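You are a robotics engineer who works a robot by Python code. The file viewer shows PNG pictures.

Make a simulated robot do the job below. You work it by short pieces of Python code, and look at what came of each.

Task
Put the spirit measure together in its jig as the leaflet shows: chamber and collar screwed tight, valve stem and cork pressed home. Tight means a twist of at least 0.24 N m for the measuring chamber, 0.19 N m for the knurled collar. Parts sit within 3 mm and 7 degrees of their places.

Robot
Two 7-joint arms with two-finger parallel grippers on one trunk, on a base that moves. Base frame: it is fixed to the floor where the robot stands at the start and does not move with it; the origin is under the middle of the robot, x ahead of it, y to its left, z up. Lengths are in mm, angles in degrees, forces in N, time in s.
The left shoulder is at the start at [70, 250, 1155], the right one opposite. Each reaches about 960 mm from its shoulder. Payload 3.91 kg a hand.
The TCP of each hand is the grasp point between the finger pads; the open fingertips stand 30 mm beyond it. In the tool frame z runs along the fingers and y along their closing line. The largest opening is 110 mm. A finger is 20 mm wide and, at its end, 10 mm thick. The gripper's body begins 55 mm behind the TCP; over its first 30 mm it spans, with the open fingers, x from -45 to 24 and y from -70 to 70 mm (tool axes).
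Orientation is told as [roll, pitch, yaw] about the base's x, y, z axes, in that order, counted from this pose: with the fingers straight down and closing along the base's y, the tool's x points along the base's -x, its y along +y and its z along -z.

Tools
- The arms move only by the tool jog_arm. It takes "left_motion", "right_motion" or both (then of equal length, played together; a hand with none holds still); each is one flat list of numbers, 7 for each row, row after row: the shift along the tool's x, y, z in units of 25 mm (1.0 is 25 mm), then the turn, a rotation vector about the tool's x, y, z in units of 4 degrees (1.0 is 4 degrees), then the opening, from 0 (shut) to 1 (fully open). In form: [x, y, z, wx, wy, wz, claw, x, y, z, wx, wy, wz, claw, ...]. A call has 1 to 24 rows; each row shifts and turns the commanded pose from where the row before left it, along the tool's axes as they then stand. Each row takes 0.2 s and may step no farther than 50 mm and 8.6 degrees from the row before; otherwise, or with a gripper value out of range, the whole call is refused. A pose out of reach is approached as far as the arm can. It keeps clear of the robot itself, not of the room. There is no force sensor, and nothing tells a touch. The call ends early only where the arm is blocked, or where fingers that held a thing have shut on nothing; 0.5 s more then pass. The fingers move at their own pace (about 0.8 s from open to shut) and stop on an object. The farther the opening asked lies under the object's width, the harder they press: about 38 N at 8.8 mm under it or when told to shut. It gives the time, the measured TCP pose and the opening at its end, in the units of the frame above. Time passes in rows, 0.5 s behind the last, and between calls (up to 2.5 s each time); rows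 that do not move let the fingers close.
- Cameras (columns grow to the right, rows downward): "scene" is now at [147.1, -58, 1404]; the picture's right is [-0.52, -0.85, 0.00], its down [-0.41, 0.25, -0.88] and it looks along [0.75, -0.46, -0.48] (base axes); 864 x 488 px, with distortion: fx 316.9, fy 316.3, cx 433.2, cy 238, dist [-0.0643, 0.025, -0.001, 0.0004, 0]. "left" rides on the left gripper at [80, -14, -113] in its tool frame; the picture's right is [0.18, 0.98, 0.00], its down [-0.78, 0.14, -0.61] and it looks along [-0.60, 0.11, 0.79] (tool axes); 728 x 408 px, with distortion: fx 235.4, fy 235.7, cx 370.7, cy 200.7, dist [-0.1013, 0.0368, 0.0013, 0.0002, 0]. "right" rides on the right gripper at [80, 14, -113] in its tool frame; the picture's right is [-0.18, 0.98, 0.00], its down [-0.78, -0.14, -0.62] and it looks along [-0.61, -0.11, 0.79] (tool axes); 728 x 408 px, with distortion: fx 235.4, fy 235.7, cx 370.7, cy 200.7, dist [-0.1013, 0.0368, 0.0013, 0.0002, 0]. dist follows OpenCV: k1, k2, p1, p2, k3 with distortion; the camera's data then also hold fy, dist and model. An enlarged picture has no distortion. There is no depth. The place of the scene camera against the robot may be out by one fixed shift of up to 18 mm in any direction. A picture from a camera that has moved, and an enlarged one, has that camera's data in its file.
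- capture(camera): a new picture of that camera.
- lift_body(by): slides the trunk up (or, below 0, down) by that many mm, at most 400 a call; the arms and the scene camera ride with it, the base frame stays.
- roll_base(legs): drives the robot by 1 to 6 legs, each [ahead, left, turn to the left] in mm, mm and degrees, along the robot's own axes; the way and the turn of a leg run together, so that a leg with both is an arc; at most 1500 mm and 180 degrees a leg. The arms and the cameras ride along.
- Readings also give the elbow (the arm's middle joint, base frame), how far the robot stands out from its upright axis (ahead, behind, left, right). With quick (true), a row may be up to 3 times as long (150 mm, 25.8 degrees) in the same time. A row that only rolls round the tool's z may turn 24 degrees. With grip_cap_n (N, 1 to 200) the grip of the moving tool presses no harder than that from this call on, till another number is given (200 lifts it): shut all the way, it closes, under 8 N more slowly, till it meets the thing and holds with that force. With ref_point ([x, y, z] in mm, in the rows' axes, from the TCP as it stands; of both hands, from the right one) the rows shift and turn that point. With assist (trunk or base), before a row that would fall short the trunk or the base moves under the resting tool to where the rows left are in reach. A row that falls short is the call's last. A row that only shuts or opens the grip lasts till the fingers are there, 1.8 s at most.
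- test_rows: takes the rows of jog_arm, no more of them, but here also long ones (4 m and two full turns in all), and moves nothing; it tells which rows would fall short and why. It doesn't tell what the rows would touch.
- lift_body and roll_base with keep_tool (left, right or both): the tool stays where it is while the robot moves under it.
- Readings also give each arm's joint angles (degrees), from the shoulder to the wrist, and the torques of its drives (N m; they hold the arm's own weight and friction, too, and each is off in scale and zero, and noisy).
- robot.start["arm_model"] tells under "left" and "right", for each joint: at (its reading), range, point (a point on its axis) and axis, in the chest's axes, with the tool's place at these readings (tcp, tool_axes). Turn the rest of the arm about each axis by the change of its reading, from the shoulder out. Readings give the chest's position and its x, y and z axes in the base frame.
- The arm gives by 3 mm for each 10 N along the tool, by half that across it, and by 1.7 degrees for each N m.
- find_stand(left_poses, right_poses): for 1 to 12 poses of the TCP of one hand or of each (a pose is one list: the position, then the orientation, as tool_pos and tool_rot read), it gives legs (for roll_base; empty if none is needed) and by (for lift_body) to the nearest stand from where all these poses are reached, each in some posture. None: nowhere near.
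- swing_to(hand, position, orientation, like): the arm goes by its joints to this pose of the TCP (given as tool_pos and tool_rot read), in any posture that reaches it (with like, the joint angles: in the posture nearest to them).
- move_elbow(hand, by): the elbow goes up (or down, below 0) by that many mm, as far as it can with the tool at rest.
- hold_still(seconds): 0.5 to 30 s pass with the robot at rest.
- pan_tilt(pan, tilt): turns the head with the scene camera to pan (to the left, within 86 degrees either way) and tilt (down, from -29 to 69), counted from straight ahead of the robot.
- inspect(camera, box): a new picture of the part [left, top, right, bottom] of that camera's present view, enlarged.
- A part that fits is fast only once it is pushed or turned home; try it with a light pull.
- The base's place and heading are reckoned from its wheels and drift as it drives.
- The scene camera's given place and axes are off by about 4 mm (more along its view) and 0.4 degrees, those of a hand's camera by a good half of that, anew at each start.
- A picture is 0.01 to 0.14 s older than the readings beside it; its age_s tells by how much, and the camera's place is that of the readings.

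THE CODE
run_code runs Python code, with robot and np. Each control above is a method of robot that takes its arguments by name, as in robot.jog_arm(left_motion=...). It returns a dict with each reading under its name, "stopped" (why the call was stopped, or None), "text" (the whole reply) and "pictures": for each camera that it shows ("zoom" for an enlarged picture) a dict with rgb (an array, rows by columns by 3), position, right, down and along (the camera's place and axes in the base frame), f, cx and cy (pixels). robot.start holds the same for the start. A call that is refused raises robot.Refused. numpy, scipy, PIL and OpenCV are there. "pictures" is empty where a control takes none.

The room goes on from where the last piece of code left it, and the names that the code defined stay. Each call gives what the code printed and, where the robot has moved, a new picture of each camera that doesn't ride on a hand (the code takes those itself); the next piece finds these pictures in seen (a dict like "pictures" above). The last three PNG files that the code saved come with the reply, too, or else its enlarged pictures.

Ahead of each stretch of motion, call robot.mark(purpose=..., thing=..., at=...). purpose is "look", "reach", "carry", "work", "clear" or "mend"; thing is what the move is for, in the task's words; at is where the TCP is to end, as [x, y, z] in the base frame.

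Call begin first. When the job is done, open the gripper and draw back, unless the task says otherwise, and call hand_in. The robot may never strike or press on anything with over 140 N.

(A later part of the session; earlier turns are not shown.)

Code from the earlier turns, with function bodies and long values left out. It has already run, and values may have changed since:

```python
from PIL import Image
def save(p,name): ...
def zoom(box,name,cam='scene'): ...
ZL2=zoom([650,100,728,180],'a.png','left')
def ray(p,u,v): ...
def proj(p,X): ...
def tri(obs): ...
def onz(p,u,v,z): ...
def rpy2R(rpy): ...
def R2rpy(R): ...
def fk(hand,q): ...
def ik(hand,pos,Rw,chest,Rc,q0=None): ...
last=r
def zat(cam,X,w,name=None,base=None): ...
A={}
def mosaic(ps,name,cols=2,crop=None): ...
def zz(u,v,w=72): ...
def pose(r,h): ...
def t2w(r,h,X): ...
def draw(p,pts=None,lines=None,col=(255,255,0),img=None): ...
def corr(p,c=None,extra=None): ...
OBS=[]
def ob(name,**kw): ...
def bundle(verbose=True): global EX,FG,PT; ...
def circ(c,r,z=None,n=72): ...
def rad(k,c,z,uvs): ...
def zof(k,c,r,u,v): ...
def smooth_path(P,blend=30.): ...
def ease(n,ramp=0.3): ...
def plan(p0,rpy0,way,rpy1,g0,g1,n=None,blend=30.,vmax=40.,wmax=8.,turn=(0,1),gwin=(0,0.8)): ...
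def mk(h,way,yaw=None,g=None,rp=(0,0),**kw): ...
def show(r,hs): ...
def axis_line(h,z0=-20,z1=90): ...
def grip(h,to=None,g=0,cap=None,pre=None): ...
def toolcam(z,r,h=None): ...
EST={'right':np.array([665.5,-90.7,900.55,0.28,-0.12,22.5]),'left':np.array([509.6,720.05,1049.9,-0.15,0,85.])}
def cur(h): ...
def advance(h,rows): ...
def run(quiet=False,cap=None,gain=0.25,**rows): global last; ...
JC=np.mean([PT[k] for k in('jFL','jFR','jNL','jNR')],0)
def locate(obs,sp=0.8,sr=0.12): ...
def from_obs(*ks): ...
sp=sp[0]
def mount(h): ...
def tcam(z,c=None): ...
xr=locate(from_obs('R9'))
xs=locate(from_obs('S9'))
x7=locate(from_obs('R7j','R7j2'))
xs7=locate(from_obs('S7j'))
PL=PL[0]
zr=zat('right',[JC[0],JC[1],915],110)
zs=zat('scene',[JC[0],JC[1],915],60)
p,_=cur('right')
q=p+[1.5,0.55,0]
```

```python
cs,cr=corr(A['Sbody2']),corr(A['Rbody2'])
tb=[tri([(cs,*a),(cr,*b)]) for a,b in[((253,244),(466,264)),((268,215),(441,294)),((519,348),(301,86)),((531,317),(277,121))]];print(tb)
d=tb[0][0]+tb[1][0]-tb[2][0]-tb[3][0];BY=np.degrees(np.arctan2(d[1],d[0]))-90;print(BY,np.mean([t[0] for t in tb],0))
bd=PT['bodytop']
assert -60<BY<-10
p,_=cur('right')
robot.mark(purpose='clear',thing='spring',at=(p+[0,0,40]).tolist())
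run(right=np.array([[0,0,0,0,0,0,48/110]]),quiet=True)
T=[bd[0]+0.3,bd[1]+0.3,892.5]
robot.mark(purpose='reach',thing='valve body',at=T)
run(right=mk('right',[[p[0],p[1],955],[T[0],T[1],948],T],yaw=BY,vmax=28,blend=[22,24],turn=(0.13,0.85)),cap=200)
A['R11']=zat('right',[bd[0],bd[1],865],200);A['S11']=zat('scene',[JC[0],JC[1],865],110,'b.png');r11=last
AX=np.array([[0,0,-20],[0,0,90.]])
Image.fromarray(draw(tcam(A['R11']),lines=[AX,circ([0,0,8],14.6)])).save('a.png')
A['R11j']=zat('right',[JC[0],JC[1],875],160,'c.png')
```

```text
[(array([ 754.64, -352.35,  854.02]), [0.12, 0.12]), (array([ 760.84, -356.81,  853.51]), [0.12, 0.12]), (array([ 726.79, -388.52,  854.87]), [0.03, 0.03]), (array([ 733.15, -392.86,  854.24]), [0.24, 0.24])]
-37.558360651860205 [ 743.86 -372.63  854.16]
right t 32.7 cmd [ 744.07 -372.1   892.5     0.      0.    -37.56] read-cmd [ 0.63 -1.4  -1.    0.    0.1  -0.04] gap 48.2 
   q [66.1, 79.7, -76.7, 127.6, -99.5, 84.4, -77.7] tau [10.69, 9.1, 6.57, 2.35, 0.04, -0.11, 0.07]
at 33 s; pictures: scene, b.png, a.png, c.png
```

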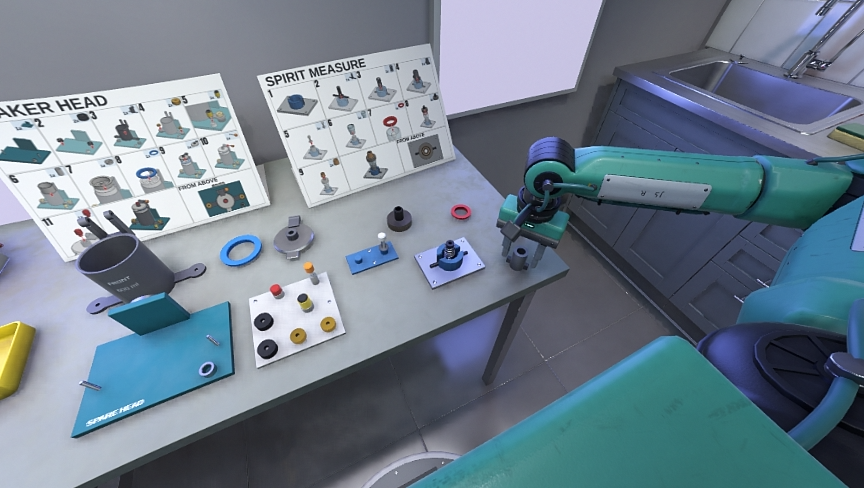

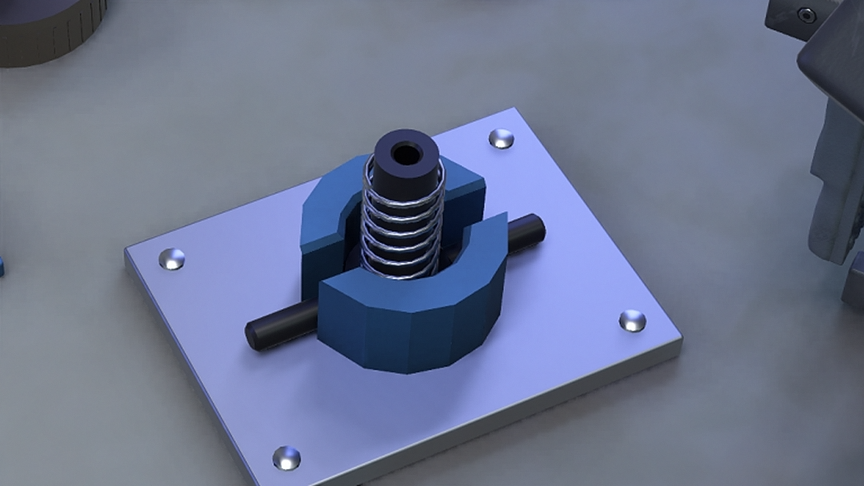

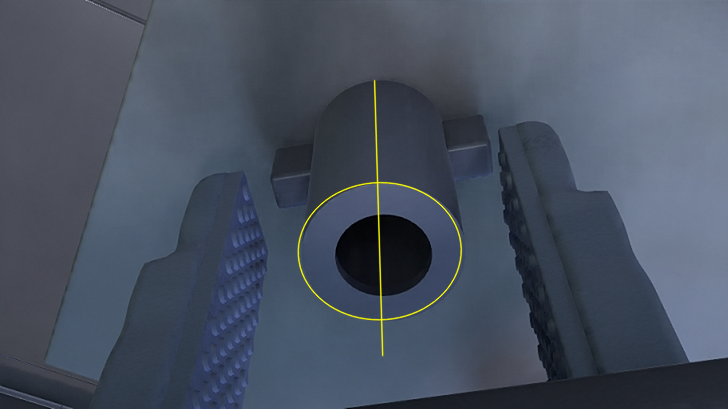

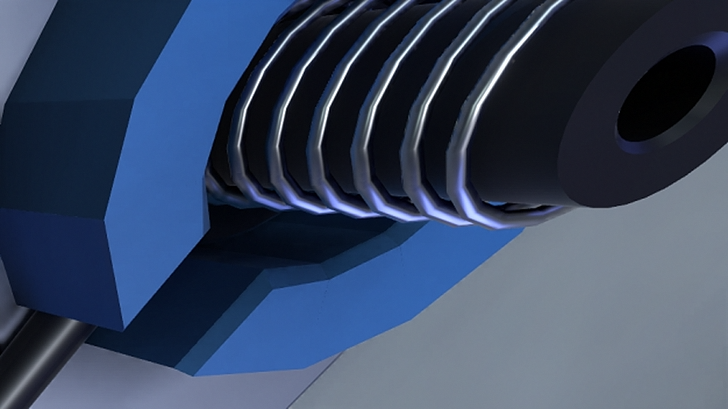

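```python
tc=tcam(A['R11']);print('body in tool',onz(tc,383.5,255,8))
e=[onz(tc,u,v,38) for u,v in[(271,179),(490,144),(277,208),(492,174)]];d=e[1]+e[3]-e[0]-e[2];print(e,np.degrees(np.arctan2(d[0],d[1])))
ob('jNR',S11=(632.5,321));ob('jNL',S11=(287,458));ob('jFL',S11=(172,259));ob('jFR',S11=(501.5,138.5))
xs=locate(from_obs('S11'));PL=onz(corr(A['S11'],None,xs),406.5,153.5,901.5);print(PL, tri([(corr(A['S11'],None,xs),406.5,153.5),(corr(A['R11j']),668,93)]))
grip('right')
if 26<last['right_finger_gap']<31:
    p,_=cur('right');T=[771.3,-235.1,p[2]+67.5]
    robot.mark(purpose='carry',thing='valve body',at=[T[0],T[1],909])
    run(right=mk('right',[[p[0],p[1],977],[T[0],T[1],977],T],yaw=17,vmax=28,blend=[55,17],turn=(0.1,0.92)))
    A['R12']=zat('right',[JC[0],JC[1],875],260,'a.png');A['S12']=zat('scene',[JC[0],JC[1],885],125,'b.png');r12=last
```

```text
body in tool [-0.16  0.75  8.  ]
[array([  3.2 , -21.84,  38.  ]), array([ 2.91, 23.77, 38.  ]), array([ -3.74, -22.29,  38.  ]), array([-3.92, 23.59, 38.  ])] -0.28944919590833224
locate [-0.08  0.06  0.25 -0.01 -0.03 -0.01] res [-0.1 -0.1 -0.   0.2  0.3 -0.1 -0.2  0.1]
[ 771.18 -235.02  901.5 ] (array([ 771.07, -234.87,  902.43]), [0.52, 0.52])
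right t 33.5 cmd [ 744.22 -372.45  892.25   -0.      0.03  -37.57] read-cmd [ 0.28 -0.65 -0.35 -0.1   0.07 -0.03] gap 28.2 
   q [66.1, 79.6, -76.6, 127.6, -99.5, 84.6, -77.6] tau [10.5, 8.79, 6.46, 2.43, 0.06, -0.11, 0.03]
right t 36.2 cmd [ 771.3  -235.1   959.66    0.      0.     17.  ] read-cmd [-0.7  -0.5   1.54  0.2   0.    0.  ] gap 28.2 
   q [76.7, 57.1, -74.6, 121.7, -94.0, 97.1, -116.8] tau [17.07, 2.85, 6.92, 1.62, 0.02, -0.07, 0.09]
at 36 s; pictures: scene, a.png, b.png
```

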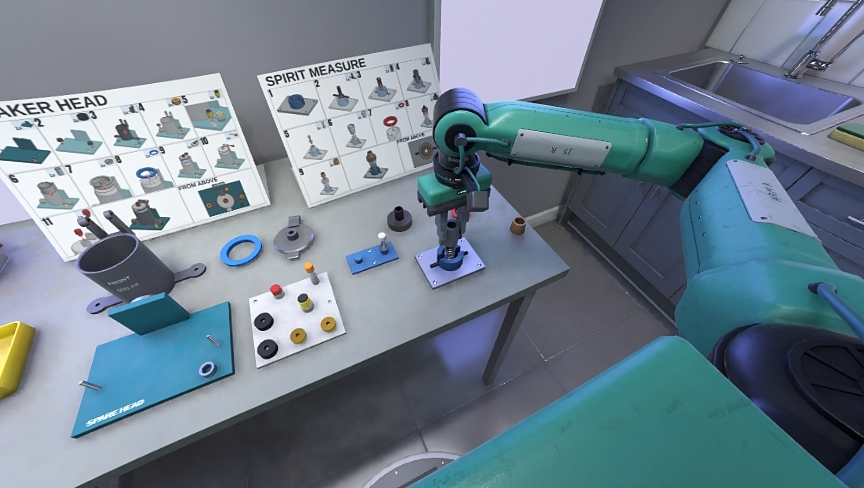

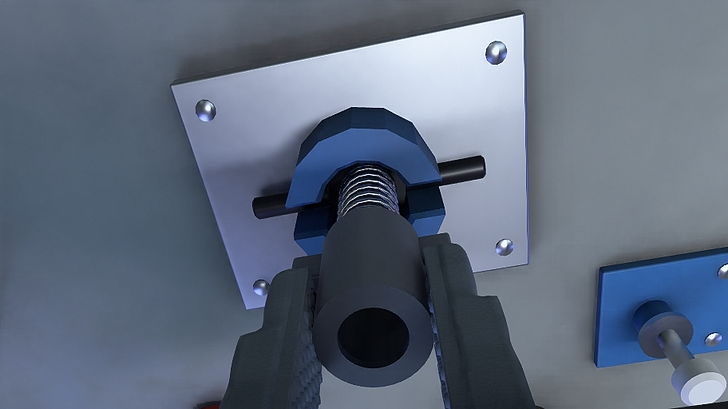

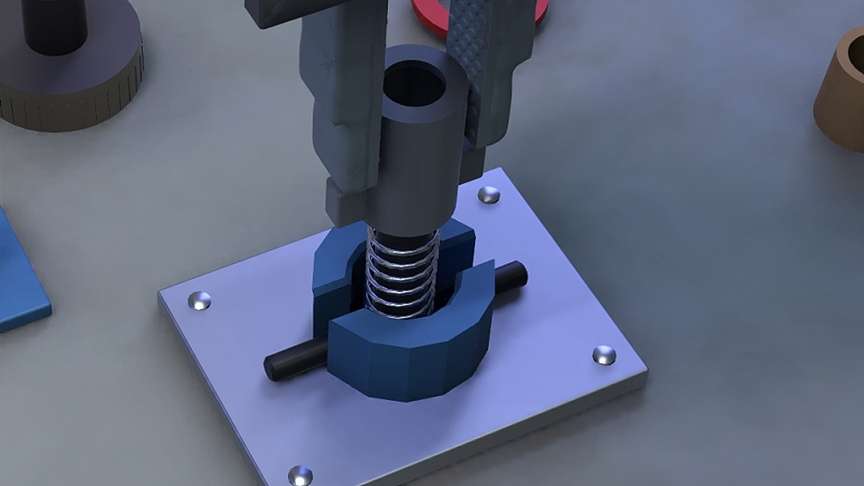

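```python
from scipy.ndimage import map_coordinates, gaussian_filter
def gradmag(z,s=0.9):
    im=np.sqrt(z['rgb'].astype(float)+5)
    gx=np.stack([gaussian_filter(im[...,c],s,order=(0,1)) for c in range(3)]);gy=np.stack([gaussian_filter(im[...,c],s,order=(1,0)) for c in range(3)])
    return gx,gy
def edge_score(G,uv,nrm):
    gx,gy=G;e=np.array([map_coordinates(gx[c],[uv[...,1],uv[...,0]],order=1)*nrm[...,0]+map_coordinates(gy[c],[uv[...,1],uv[...,0]],order=1)*nrm[...,1] for c in range(3)])
    return np.linalg.norm(e,axis=0)
def normals(uv):
    t=np.gradient(uv,axis=0);t/=np.linalg.norm(t,axis=1)[:,None];return np.c_[t[:,1],-t[:,0]]
def find_screws(z,names=('jNR','jNL','jFL','jFR'),R=14):
    G=gradmag(z);c=corr(z);out=[]
    for n in names:
        uv=proj(c,circ(PT[n],3.5,PT[n][2]-0.2,48));c0=proj(c,PT[n])[0];H,W=z['rgb'].shape[:2]
        if not(10<c0[0]<W-10 and 10<c0[1]<H-8): continue
        nr=normals(uv);d=np.arange(-R,R+.1,.5);D=np.stack(np.meshgrid(d,d),-1).reshape(-1,1,2)
        sc=np.minimum(edge_score(G,uv[None]+D,nr[None]),1.2).mean(1);i=sc.argmax()
        out.append((z,n,*(c0+D[i,0]),sc[i]))
    return out
for k in('R12','S12','R9','S9','R10'): print(k,[(o[1],round(o[2],1),round(o[3],1),round(o[4],2)) for o in find_screws(A[k])])
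ob('jNR',R12=(206,110.5),S12=(604.5,355));ob('jNL',R12=(496,53),S12=(300.5,476));ob('jFL',R12=(504.5,247),S12=(199.5,300));ob('jFR',R12=(261.5,287.5),S12=(489,194.5))
ob('cFR',R12=(246.5,309));ob('cFL',R12=(527,263));ob('jtR',R12=(285,207.5));ob('jtL',R12=(441,180))
xr=locate(from_obs('R12'));xs=locate(from_obs('S12'))
def true_tcp(z,x):
    """TCP pose from a located hand picture"""
    w=corr(z,None,x);t=tcam(z);Mw=np.array([w['right'],w['down'],w['along']]).T;Mt=np.array([t['right'],t['down'],t['along']]).T
    R=Mw@Mt.T;return w['position']-R@t['position'],R
p,R=true_tcp(A['R12'],xr);print(p,R2rpy(R),'bottom',p+R@[0,0,54])
print(tri([(corr(A['R12'],None,xr),373.5,337.5),(corr(A['S12'],None,xs),414,83)]))
zr=zat('right',[JC[0],JC[1],930],130);zs=zat('scene',[JC[0],JC[1],920],70)
C=[771.1,-235.2,0]
Image.fromarray(draw(corr(zr,None,xr),lines=[circ(C,14.6,906.3),circ(C,14.6,952.3),circ(C,8.7,952.3)])).save('a.png')
Image.fromarray(draw(corr(zs,None,xs),lines=[circ(C,14.6,906.3),circ(C,14.6,952.3),circ(C,8.7,952.3)])).save('b.png')
```

```text
R12 [('jNR', np.float64(204.9), np.float64(110.8), np.float64(1.11)), ('jNL', np.float64(495.7), np.float64(51.5), np.float64(1.2)), ('jFL', np.float64(504.9), np.float64(248.4), np.float64(1.03)), ('jFR', np.float64(261.1), np.float64(286.7), np.float64(0.94))]
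S12 [('jNR', np.float64(604.3), np.float64(354.4), np.float64(1.08)), ('jNL', np.float64(299.7), np.float64(474.1), np.float64(0.96)), ('jFL', np.float64(198.7), np.float64(299.3), np.float64(1.07)), ('jFR', np.float64(488.5), np.float64(194.6), np.float64(1.08))]
R9 [('jNR', np.float64(204.9), np.float64(104.3), np.float64(1.08)), ('jNL', np.float64(497.4), np.float64(45.2), np.float64(1.2)), ('jFL', np.float64(506.7), np.float64(242.1), np.float64(1.05)), ('jFR', np.float64(261.7), np.float64(281.0), np.float64(1.08))]
S9 [('jNR', np.float64(612.7), np.float64(347.4), np.float64(1.07)), ('jNL', np.float64(295.6), np.float64(472.4), np.float64(1.06)), ('jFL', np.float64(190.7), np.float64(290.1), np.float64(1.07)), ('jFR', np.float64(492.4), np.float64(181.1), np.float64(1.06))]
R10 [('jNR', np.float64(195.5), np.float64(120.2), np.float64(1.09)), ('jNL', np.float64(509.9), np.float64(59.4), np.float64(1.19)), ('jFL', np.float64(512.5), np.float64(256.7), np.float64(1.03)), ('jFR', np.float64(258.7), np.float64(293.7), np.float64(0.84))]
locate [ 1.07 -1.19 -0.83  0.02  0.07  0.01] res [-0.4  0.5 -0.5  0.4 -0.6  0.1  0.  -0.4 -0.2  0.1  1.1  0.6  0.1 -0.6  1.1 -1.1]
locate [-0.05 -0.03  0.33 -0.02 -0.02 -0.01] res [-0.1 -0.   0.  -0.3  0.1  0.3 -0.   0.1]
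[ 769.73 -234.75  960.23] [ 0.19  0.   17.  ] bottom [ 769.68 -234.58  906.23]
(array([ 769.68, -234.64,  953.11]), [0.12, 0.12])
at 36 s; pictures: a.png, b.png
```

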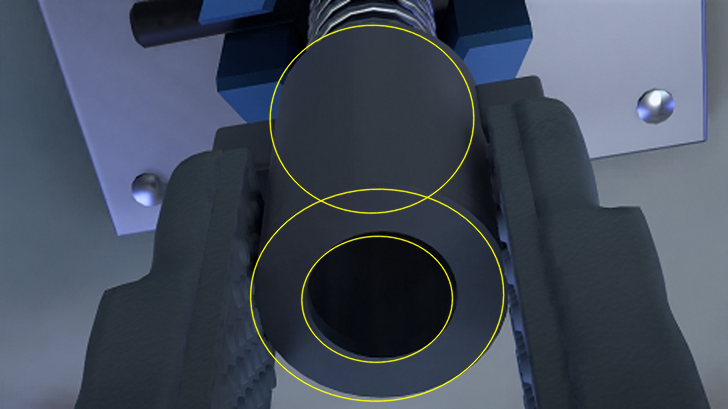

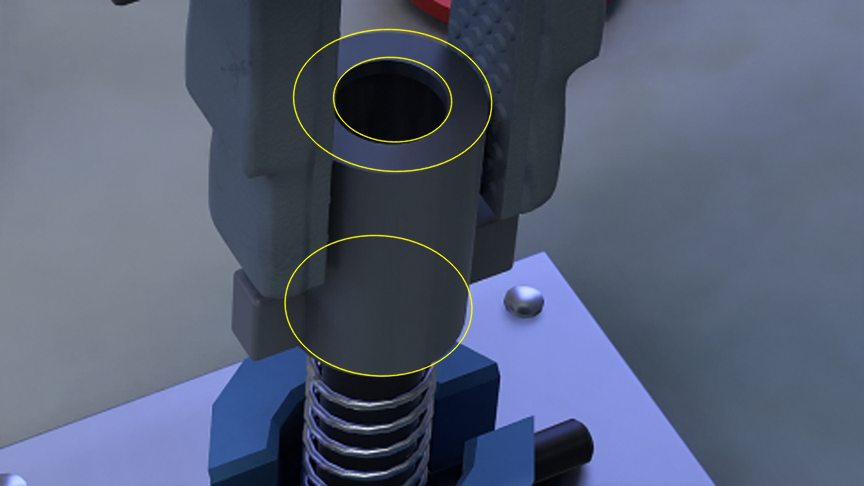

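```python
p,_=cur('right');q=p+[1.1,-0.5,0]
run(right=mk('right',[q+[0,0,-1.5],q+[0,0,-52]],vmax=7,blend=1.5),gain=0)
A['R13']=zat('right',[JC[0],JC[1],860],300,'a.png');r13=last
A['S13']=zat('scene',[JC[0],JC[1],860],120,'b.png')
def autoloc(z,thr=0.9): return locate([o[:4] for o in find_screws(z) if o[4]>thr])
xr=autoloc(A['R13']);xs=autoloc(A['S13'])
p,R=true_tcp(A['R13'],xr);print(p,R2rpy(R))
```

```text
right t 38.4 cmd [ 772.23 -235.72  908.05    0.      0.     17.  ] read-cmd [ 1.17 -0.88  0.75  0.    0.2   0.1 ] gap 28.2 
   q [71.8, 57.2, -77.2, 120.7, -99.6, 92.6, -118.0] tau [17.27, 4.03, 7.18, 1.62, -0.19, -0.18, 0.07]
locate [ 0.26 -0.88 -0.66  0.09 -0.    0.01] res [-0.1  0.   0.4 -0.  -0.2 -0.2]
locate [ 0.06  0.16  0.45 -0.03 -0.01 -0.01] res [-0.5  0.   0.3  0.   0.2 -0. ]
[ 771.65 -235.62  907.59] [ 0.14  0.29 16.98]
at 38 s; pictures: scene, a.png, b.png
```

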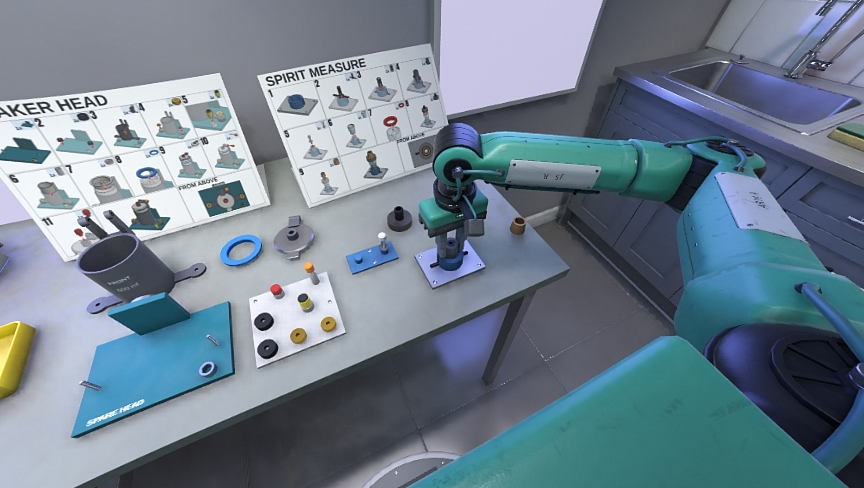

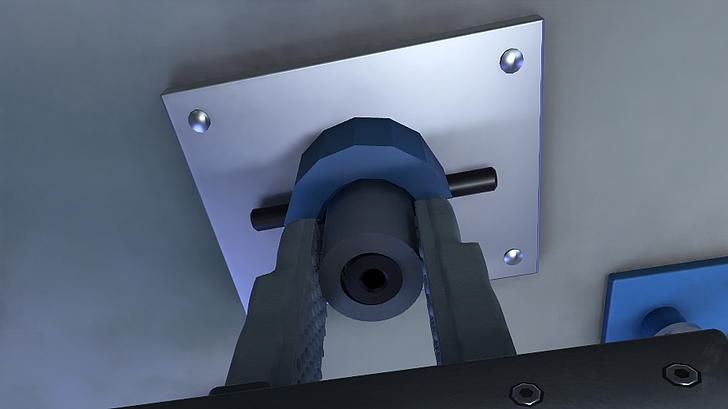

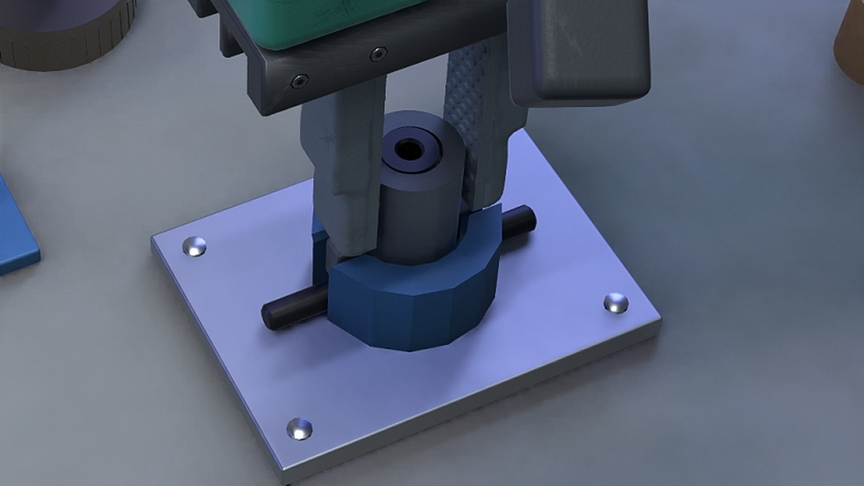

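```python
st=PT['sttop'];p,_=cur('right')
robot.mark(purpose='clear',thing='valve body',at=(p+[0,0,40]).tolist())
run(right=np.array([[0,0,0,0,0,0,42/110]]),quiet=True)
T=[st[0]+1.2,st[1],901.5]
robot.mark(purpose='reach',thing='valve stem',at=T)
run(right=mk('right',[[p[0],p[1],958],[T[0],T[1],958],T],g=34,gwin=(0.3,0.7),vmax=26,blend=[24,26]))
A['R14']=zat('right',[st[0],st[1],875],170);A['S14']=zat('scene',[JC[0],JC[1],865],110,'b.png');r14=last
Image.fromarray(draw(tcam(A['R14']),lines=[AX,circ([0,0,3],6),circ([0,0,40],11)])).save('a.png')
A['R14j']=zat('right',[JC[0],JC[1],875],260,'c.png')
```

```text
right t 41.9 cmd [ 815.9  -105.02  901.5     0.      0.     17.  ] read-cmd [ 2.1   0.92  0.8  -0.2   0.2   0.  ] gap 33.3 
   q [74.9, 36.6, -79.7, 103.8, -101.5, 93.9, -114.4] tau [21.66, 1.59, 7.5, 2.4, 0.08, -0.08, 0.01]
at 42 s; pictures: scene, b.png, a.png, c.png
```

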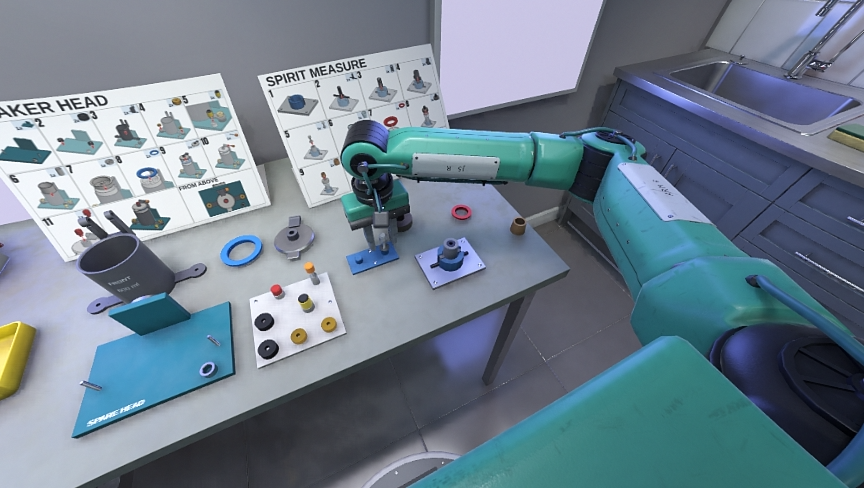

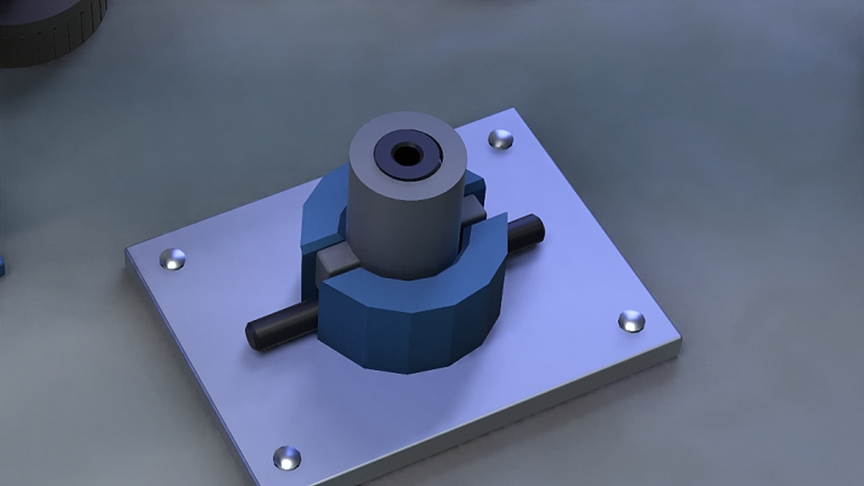

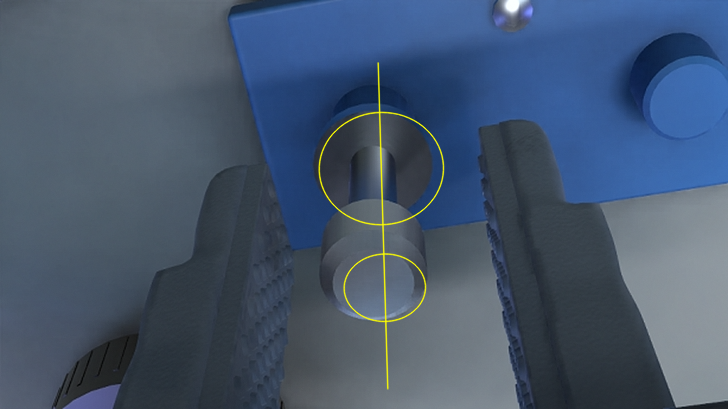

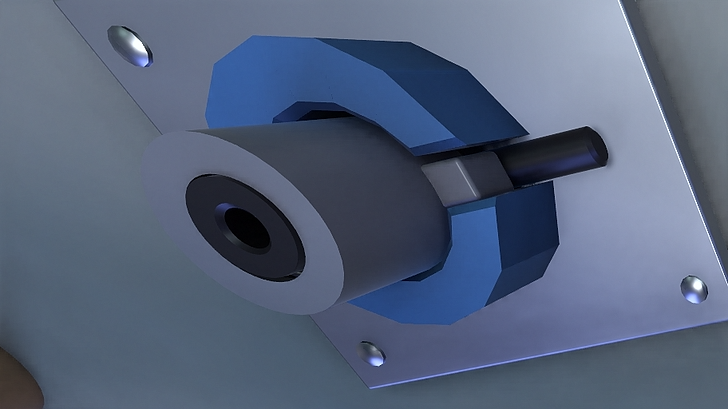

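```python
ob('jNR',R14j=(130,46),S14=(632,321.5));ob('jNL',S14=(287,458));ob('jFL',R14j=(694.5,289.5),S14=(172.5,259));ob('jFR',R14j=(372,353.5),S14=(501,139));ob('cFR',R14j=(371,388))
xr=locate(from_obs('R14j'));xs=locate(from_obs('S14'))
PL=tri([(corr(A['R14j'],None,xr),246.5,227),(corr(A['S14'],None,xs),407,154)]);print(PL);PL=PL[0]
print('body top',tri([(corr(A['R14j'],None,xr),243,223),(corr(A['S14'],None,xs),408,156.5)]))
tc=tcam(A['R14']);a=onz(tc,374,286,3);b=onz(tc,372.5,168,40);print(a,b)
p,e=cur('right');grip('right',p+rpy2R(e)@[0,(a[1]+b[1])/2,0],pre=26)
A['R15']=zat('right',[st[0],st[1],875],170)
if 13<last['right_finger_gap']<18:
    p,_=cur('right');T=[PL[0]+1.3,PL[1]-0.2,p[2]+61]
    robot.mark(purpose='carry',thing='valve stem',at=[T[0],T[1],945])
    run(right=mk('right',[[p[0],p[1],976],[T[0],T[1],976],T],vmax=24,blend=[40,13]))
    A['R16']=zat('right',[JC[0],JC[1],880],260,'a.png');A['S16']=zat('scene',[JC[0],JC[1],885],125,'b.png');r16=last
    A['S16z']=zat('scene',[JC[0],JC[1],915],55,'c.png')
```

```text
locate [ 0.24 -1.21 -0.09 -0.04 -0.03  0.03] res [ 0.4  0.1  0.3 -0.5 -0.1 -0.  -0.8  0.2]
locate [ 0.02  0.01  0.57 -0.01 -0.04 -0.03] res [-0.3 -0.1  0.3  0.   0.2 -0.1 -0.2  0.2]
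(array([ 771.05, -234.92,  901.34]), [0.31, 0.31])
body top (array([ 770.36, -235.08,  901.3 ]), [0.21, 0.21])
[ 0.64 -1.43  3.  ] [ 0.7  -1.38 40.  ]
right t 43.0 cmd [ 816.83 -106.13  901.7     0.      0.     17.  ] read-cmd [ 0.07  1.23  1.3   0.3  -0.1  -0.1 ] gap 14.3 
   q [74.8, 37.0, -79.5, 103.9, -101.4, 93.7, -114.6] tau [21.38, 1.54, 7.08, 2.13, 0.11, -0.05, 0.03]
right t 45.8 cmd [ 772.35 -235.12  963.03    0.      0.     17.  ] read-cmd [-0.05 -0.58  1.37  0.2  -0.1  -0.1 ] gap 14.3 
   q [76.2, 57.1, -73.7, 121.5, -94.0, 97.5, -117.1] tau [16.84, 2.93, 6.99, 1.49, 0.1, -0.09, 0.06]
at 46 s; pictures: scene, a.png, b.png, c.png
```

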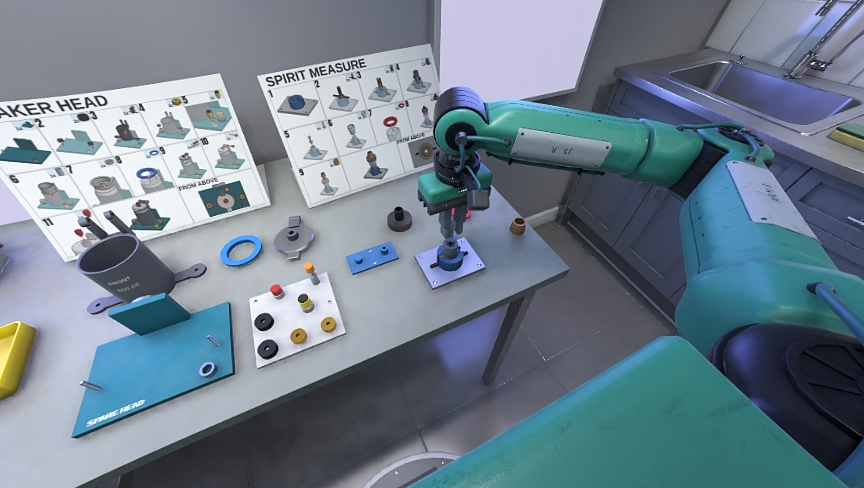

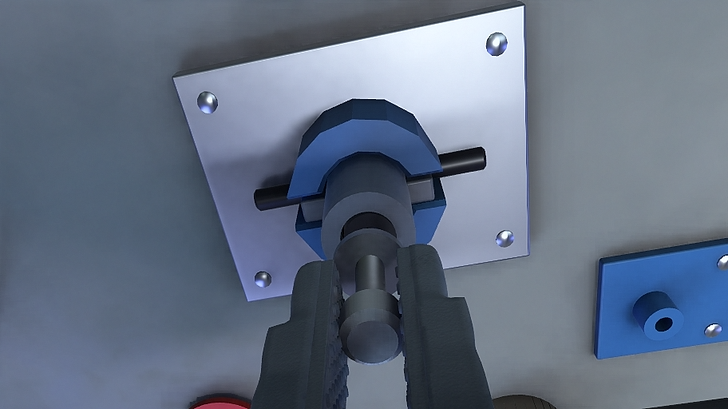

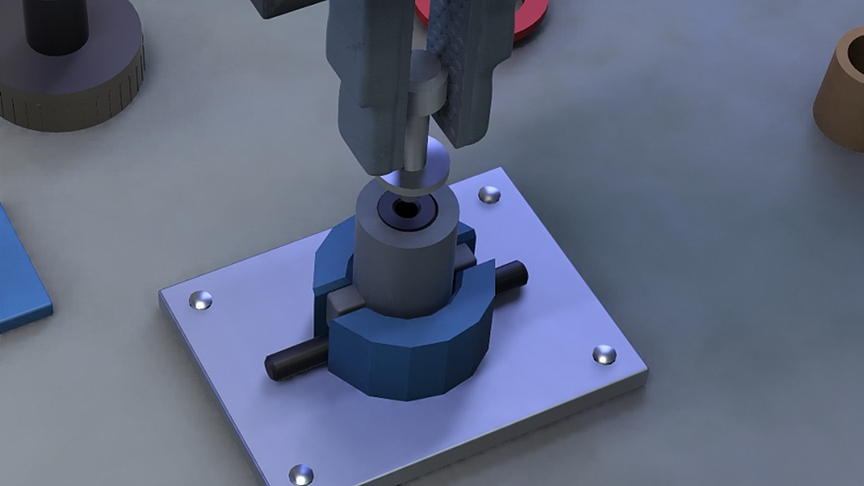

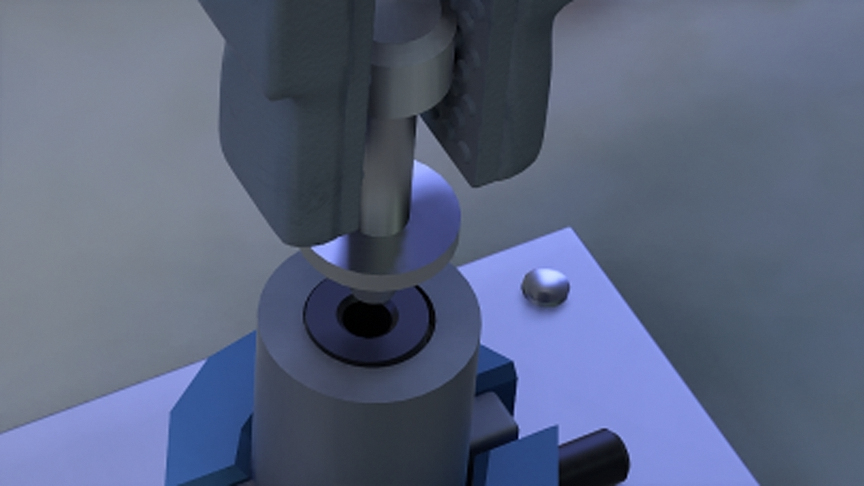

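```python
ob('jNR',R16=(207.5,102),S16=(604.5,354.5));ob('jNL',R16=(497,44),S16=(301,475.5));ob('jFL',R16=(505,238.5),S16=(200.5,299.5));ob('jFR',R16=(263,279),S16=(489.5,194.5))
ob('cFR',R16=(248,301));ob('cFL',R16=(527,255));ob('jtR',R16=(287,199));ob('jtL',R16=(443,171))
xr=locate(from_obs('R16'));xs=locate(from_obs('S16'))
p,R=true_tcp(A['R16'],xr);print(p,R2rpy(R),'pin',p+R@[0.7,0,55])
def fitcirc(c,z,C,r,zc,arcs=None,span=3.,fit_r=False):
    """horizontal circle at height zc, best edge response; c = posed camera"""
    G=gradmag(z);t=np.linspace(0,360,121)[:-1]
    m=np.ones(len(t),bool) if arcs is None else np.any([((t-a)%360)<=(b-a) for a,b in arcs],0)
    def sc(x):
        uv=proj(c,circ(x[:2],x[2],zc,120));return np.minimum(edge_score(G,uv[:-1][m],normals(uv)[:-1][m]),0.8).mean()
    best=np.array([C[0],C[1],r],float)
    for stp,n in((.3,int(span/.3)),(.06,5)):
        g=np.arange(-n,n+1)*stp;cand=[best+[a,b,d] for a in g for b in g for d in ([-2*stp,-stp,0,stp,2*stp] if fit_r else [0])]
        s=[sc(x) for x in cand];best=cand[int(np.argmax(s))]
    return best,max(s)
zr=zat('right',[JC[0],JC[1],930],100);zs=A['S16z'];cr=corr(zr,None,xr);cs=corr(zs,None,xs)
zt=p[2]-40
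print('disc hand',fitcirc(cr,zr,PL,11,zt,[(130,260)]),'disc scene',fitcirc(cs,zs,PL,11,zt,[(110,330)]),'hole scene',onz(cs,367,317,PL[2]))
print('head',onz(corr(A['R16'],None,xr),372,342.5,p[2]-3))
Image.fromarray(draw(cr,lines=[circ(PL,11,zt),circ(PL,6,p[2]-3),circ(PL,8)])).save('a.png')
Image.fromarray(draw(cs,lines=[circ(PL,11,zt),circ(PL,4),circ(PL,2.5,zt-14)])).save('b.png')
```

```text
locate [ 0.56 -0.62 -0.47 -0.06  0.08 -0.05] res [-0.   0.7 -0.6  0.6 -0.3  0.1 -0.1  0.1 -0.4  0.3  1.8  0.1 -0.  -1.1  0.5 -1.4]
locate [-0.01 -0.02  0.4  -0.02 -0.04 -0.03] res [-0.1  0.2  0.2 -0.5  0.1  0.4 -0.2 -0.1]
[ 771.09 -235.58  962.2 ] [ 0.33  0.05 16.96] pin [ 770.28 -235.49  907.2 ]
disc hand (array([ 769.79, -235.7 ,   11.  ]), np.float64(0.5845508339792993)) disc scene (array([ 768.41, -234.5 ,   11.  ]), np.float64(0.4409836090824311)) hole scene [ 771.02 -235.05  901.34]
head [ 770.62 -235.87  959.2 ]
at 46 s; pictures: a.png, b.png
```

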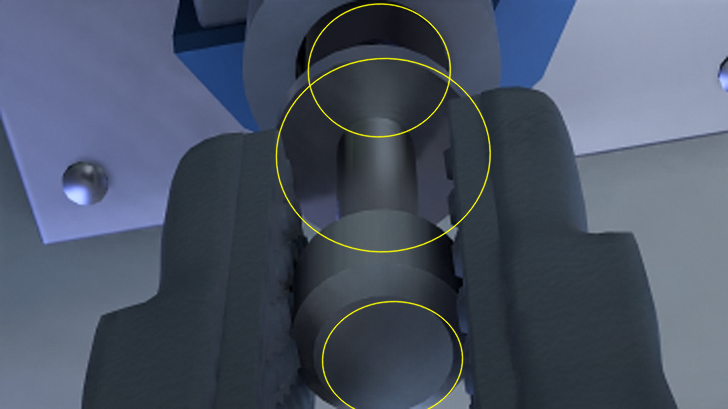

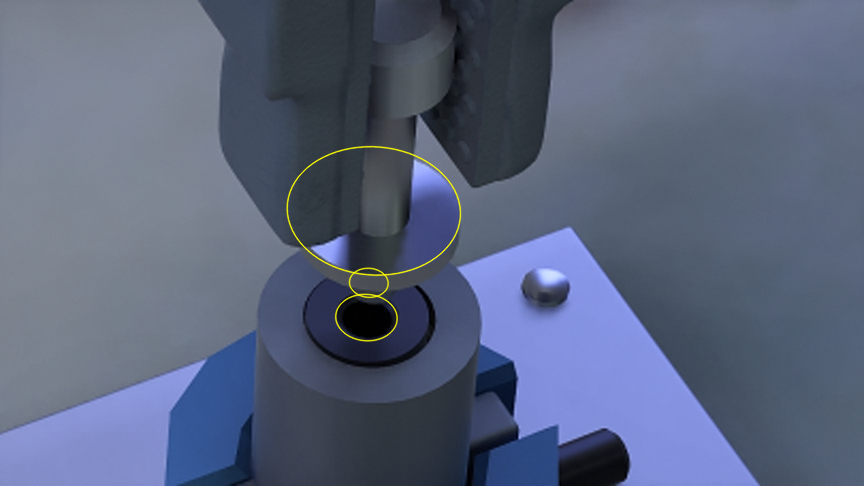

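```python
p,_=cur('right');q=p+[0.45,0.7,0]
robot.mark(purpose='work',thing='valve stem',at=(q+[0,0,-17.7]).tolist())
run(right=mk('right',[q+[0,0,-1.5],q+[0,0,-17.7]],vmax=3.5,blend=1.5),gain=0)
def look(tag,zc=905,h='right',w=270):
    H=h[0].upper()
    A[H+tag]=zat(h,[JC[0],JC[1],875],w,'a.png');A['S'+tag]=zat('scene',[JC[0],JC[1],880],125);A['S'+tag+'z']=zat('scene',[JC[0],JC[1],zc],60,'b.png')
    xr=autoloc(A[H+tag]);xs=autoloc(A['S'+tag]);p,R=true_tcp(A[H+tag],xr);print('seen tcp',p,R2rpy(R),'minus cmd',p-EST[h][:3]);return xr,xs
xr,xs=look('17')
```

```text
right t 47.6 cmd [ 772.78 -234.56  945.67    0.      0.     17.  ] read-cmd [-1.28  0.16 -0.37  0.   -0.3  -0.1 ] gap 14.3 
   q [74.6, 57.1, -74.7, 121.5, -96.2, 96.1, -117.2] tau [16.13, 3.98, 6.76, 1.34, -0.01, -0.21, 0.04]
locate [ 0.78 -0.72  0.05  0.05  0.03  0.02] res [ 0.2 -0.3  0.   0.4  0.1 -0.7 -0.3  0.3]
locate [ 0.12  0.21  0.56 -0.01 -0.02 -0.06] res [-0.7 -0.   0.3  0.2  0.5  0.  -0.1 -0.2]
seen tcp [ 771.26 -234.39  944.99] [ 0.04 -0.3  16.96] minus cmd [-1.52  0.17 -0.68]
at 48 s; pictures: scene, a.png, b.png
```

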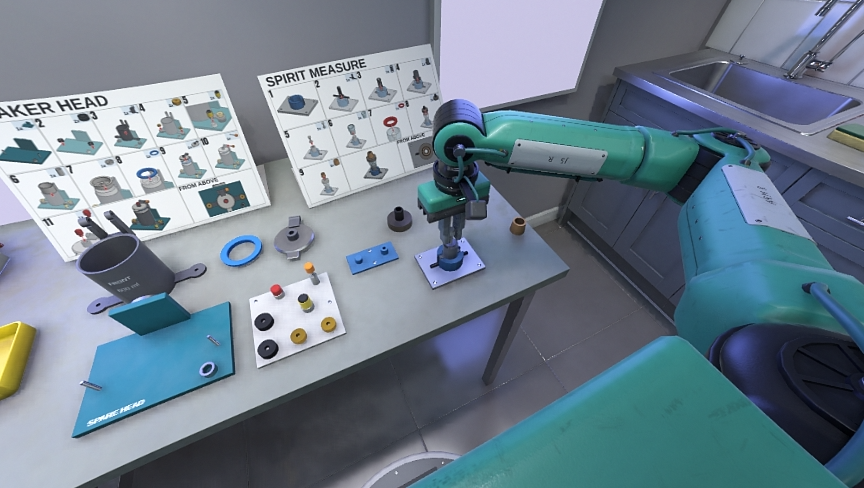

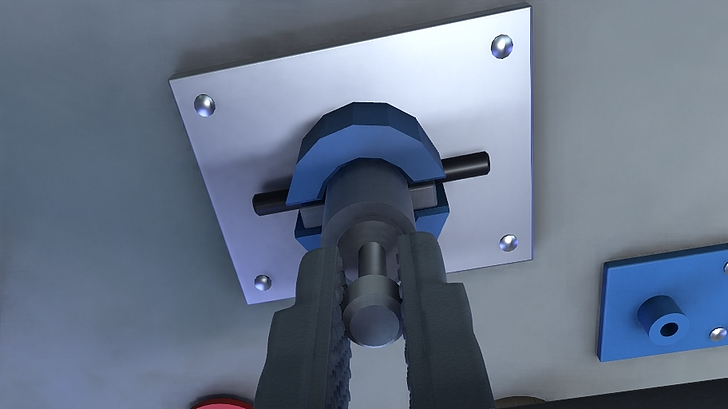

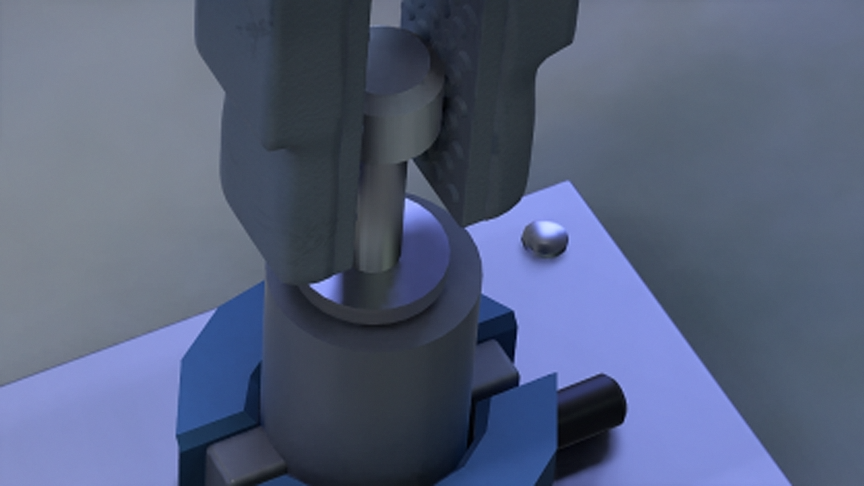

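```python
p17,_=cur('right')
robot.mark(purpose='work',thing='valve stem',at=(p17+[0,0,-8]).tolist())
run(right=mk('right',[p17+[0,0,-8]],vmax=2.5),gain=0)
xr,xs=look('18')
```

```text
right t 48.8 cmd [ 772.78 -234.56  937.67    0.      0.     17.  ] read-cmd [-0.18 -0.04  7.53  0.1  -0.7  -0.2 ] gap 14.3 
   q [74.4, 57.2, -74.6, 121.4, -96.6, 95.7, -117.4] tau [8.91, 3.44, 2.45, 0.97, 0.01, -0.26, 0.06]
locate [ 0.38  0.14  1.05 -0.02  0.01 -0.02] res [ 0.1 -0.2  0.2  0.5 -0.3 -1.1  0.1  0.5]
locate [-0.04  0.13  0.38 -0.02 -0.   -0.02] res [-0.7 -0.   0.1 -0.1  0.1  0.3  0.3 -0.1]
seen tcp [ 771.55 -234.69  944.4 ] [ 0.16 -0.57 16.93] minus cmd [-1.24 -0.13  6.73]
at 49 s; pictures: scene, a.png, b.png
```

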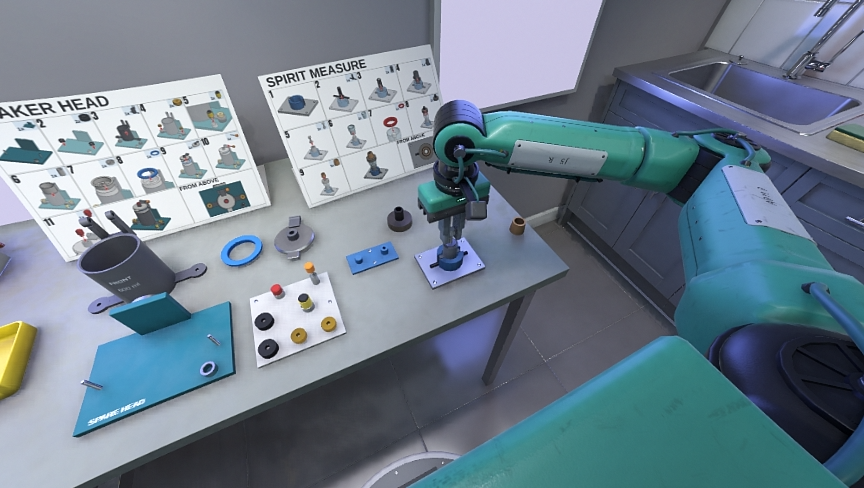

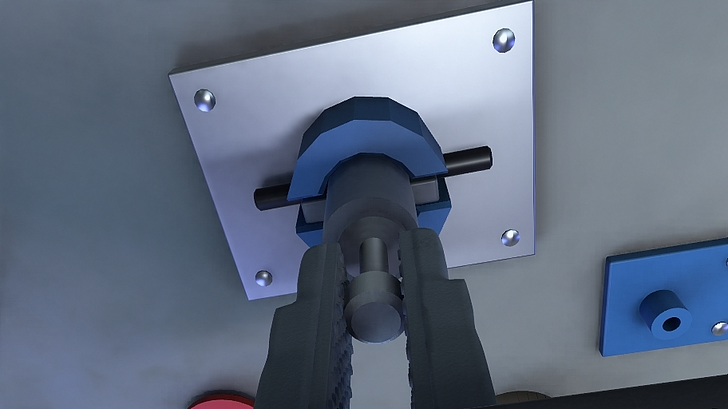

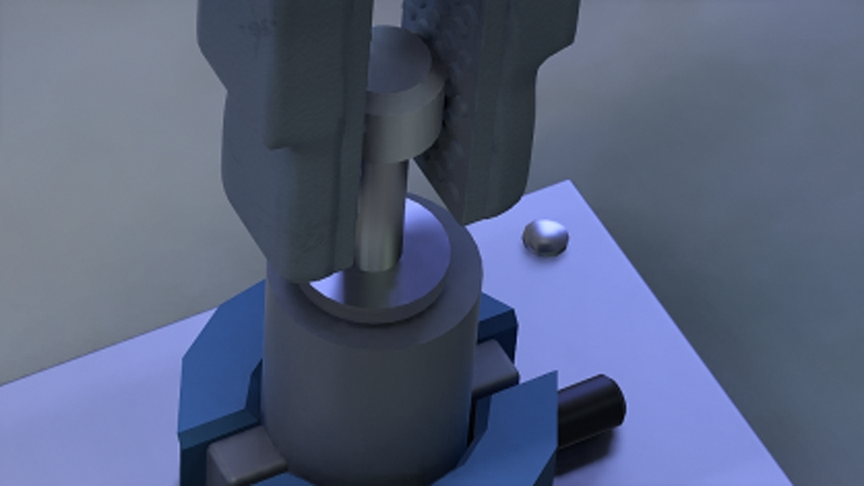

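```python
robot.mark(purpose='work',thing='valve stem (light pull)',at=(p17+[0,0,3]).tolist())
run(right=mk('right',[p17+[0,0,3]],vmax=4),gain=0)
xr,xs=look('19')
mosaic([A['S17'],A['S19']],'c.png',2,(200,660))
```

```text
right t 49.8 cmd [ 772.78 -234.56  948.67    0.      0.     17.  ] read-cmd [-0.58  0.36  0.33 -0.1  -0.4  -0.1 ] gap 14.3 
   q [74.8, 57.0, -74.4, 121.6, -96.1, 96.4, -117.0] tau [17.59, 3.19, 7.16, 1.85, 0.14, 0.04, 0.07]
locate [ 0.63 -0.15 -0.45  0.03  0.01  0.04] res [-0.2 -0.5  0.4  0.6 -0.1 -0.6  0.   0.4]
locate [ 0.07  0.31  0.44 -0.01 -0.03 -0.07] res [-0.8  0.1  0.3  0.3  0.5  0.1 -0.2 -0.6]
seen tcp [ 771.3  -234.02  947.24] [ 0.02 -0.24 16.95] minus cmd [-1.49  0.54 -1.42]
at 50 s; pictures: scene, a.png, b.png, c.png
```

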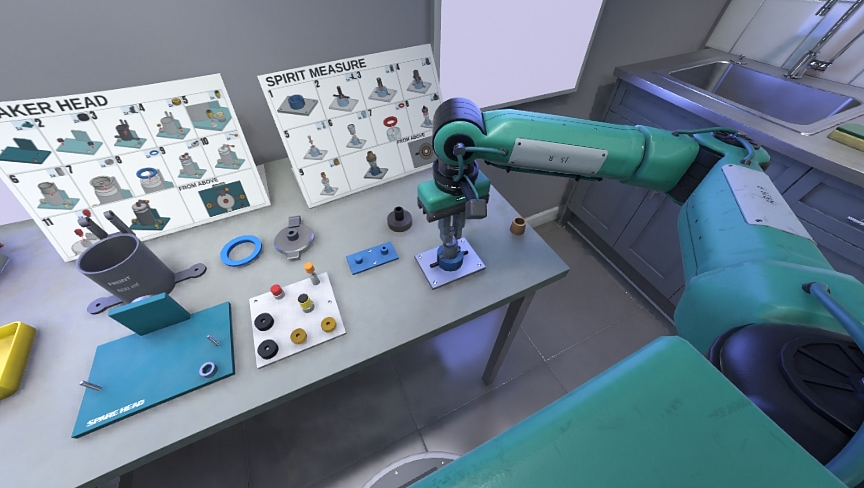

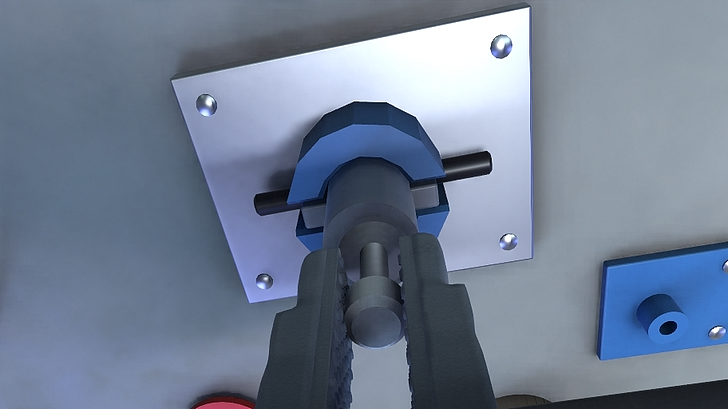

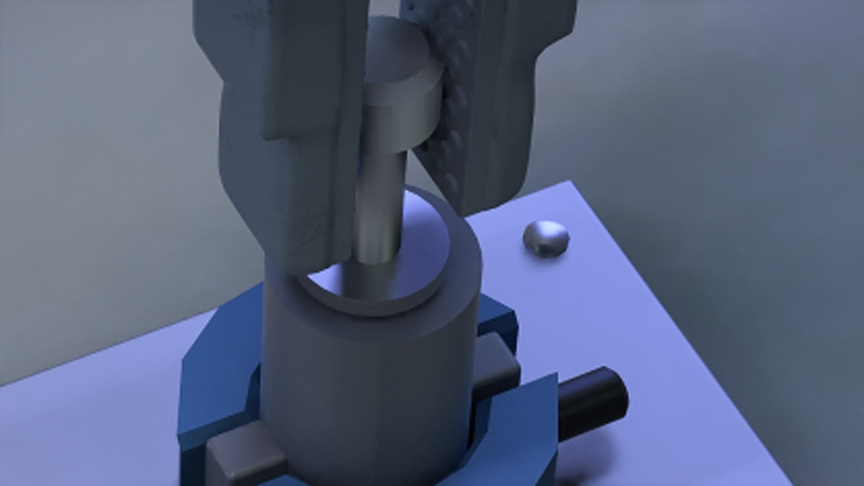

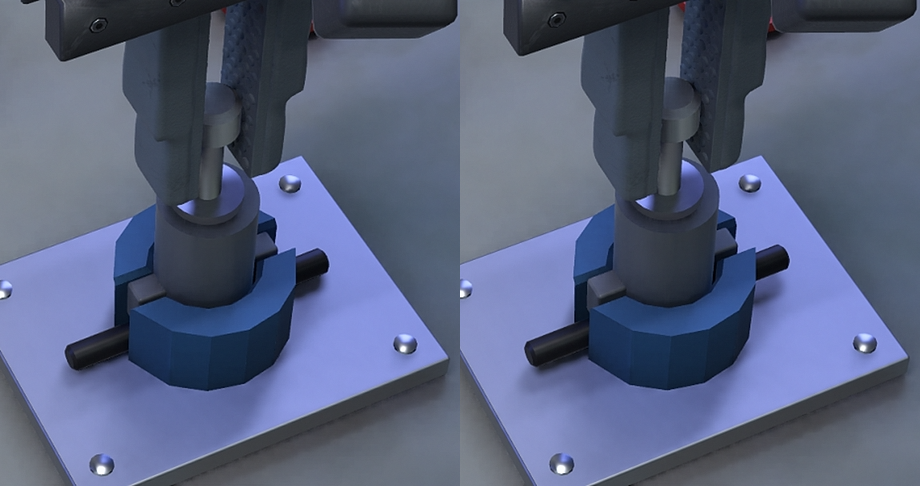

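```python
A['Lch1']=zat('left',[525,765,870],110,'a.png')
A['Lch1w']=zat('left',[500,790,880],300,'b.png')
print(last['left_tool_pos'],last['left_tool_rot'],last['left_joint angles'],EST['left'])
```

```text
[508.8, 719.9, 1050.3] [-0.3, 0.1, 85.0] [102.9, 80.6, -91.8, 69.2, -91.7, 100.5, -123.3] [ 509.6   720.05 1049.9    -0.15    0.     85.  ]
at 50 s; pictures: a.png, b.png
```

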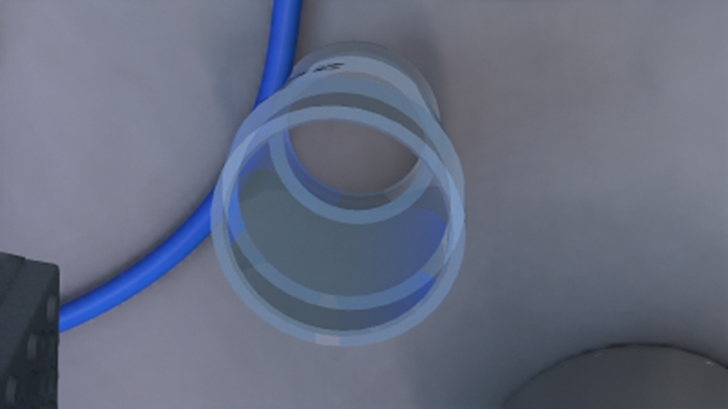

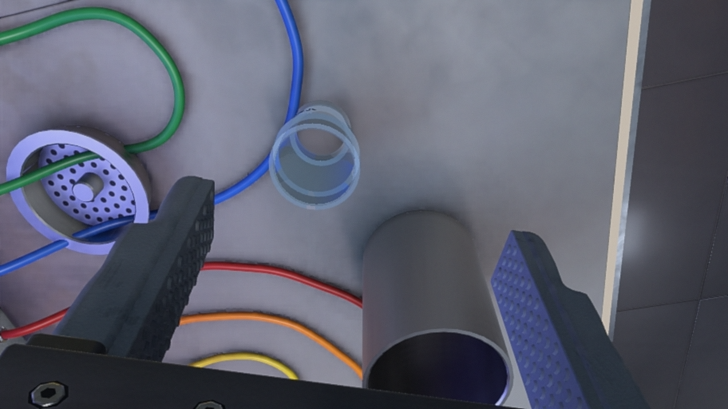

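```python
ZL2['cam']='left';c1=corr(A['Lch1']);c0=corr(ZL2);cw=corr(A['Lch1w'])
top=tri([(c1,335.5,227),(c0,628,258)]);print(top);top=top[0]
print('bottom',onz(c1,363,118,838.5),onz(c0,455,198,838.5))
print('r top',rad('Lch1',top,top[2],[(211,225),(461,228),(335,107),(335,347),(224,225),(449,228)]))
print('2nd ring',tri([(c1,343,193),(c0,573,240)]),'3rd ring',tri([(c1,356,140),(c0,478,208)]))
print('r bottom',rad('Lch1',top,838.5,[(362,42),(440,115),(360,195)]))
for z in(838.5,):
    a=onz(cw,422,210,z);b=onz(cw,364,265,z);c=onz(cw,482,262,z);print(a,b,c)
for z in(920,940,960,980): print(z,onz(cw,366,385,z),onz(cw,512,380,z),onz(cw,440,330,z))
Image.fromarray(draw(c1,lines=[circ(top,24.3),circ(top,18,838.5),circ(top,15.5,838.5)])).save('a.png')
Image.fromarray(draw(c0,lines=[circ(top,24.3),circ(top,18,838.5),circ(top,15.5,838.5)])).save('b.png')
```

```text
(array([526.26, 751.25, 899.49]), [4.41, 4.41])
bottom [528.99 752.01 838.5 ] [521.58 761.83 838.5 ]
r top [27.39, 18.86, 23.11, 24.74, 24.98, 16.64]
2nd ring (array([526.1 , 751.07, 883.69]), [4.25, 4.25]) 3rd ring (array([525.65, 751.8 , 853.11]), [4.01, 4.01])
r bottom [15.83, 13.98, 18.41]
[460.15 801.23 838.5 ] [494.5  848.81 838.5 ] [410.49 838.08 838.5 ]
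920 [489.63 887.2  920.  ] [397.27 873.6  920.  ] [450.76 836.8  920.  ]
940 [491.85 866.56 940.  ] [407.09 854.09 940.  ] [456.18 820.31 940.  ]
960 [494.08 845.92 960.  ] [416.91 834.57 960.  ] [461.6  803.82 960.  ]
980 [496.3  825.29 980.  ] [426.73 815.05 980.  ] [467.02 787.33 980.  ]
at 50 s; pictures: a.png, b.png
```

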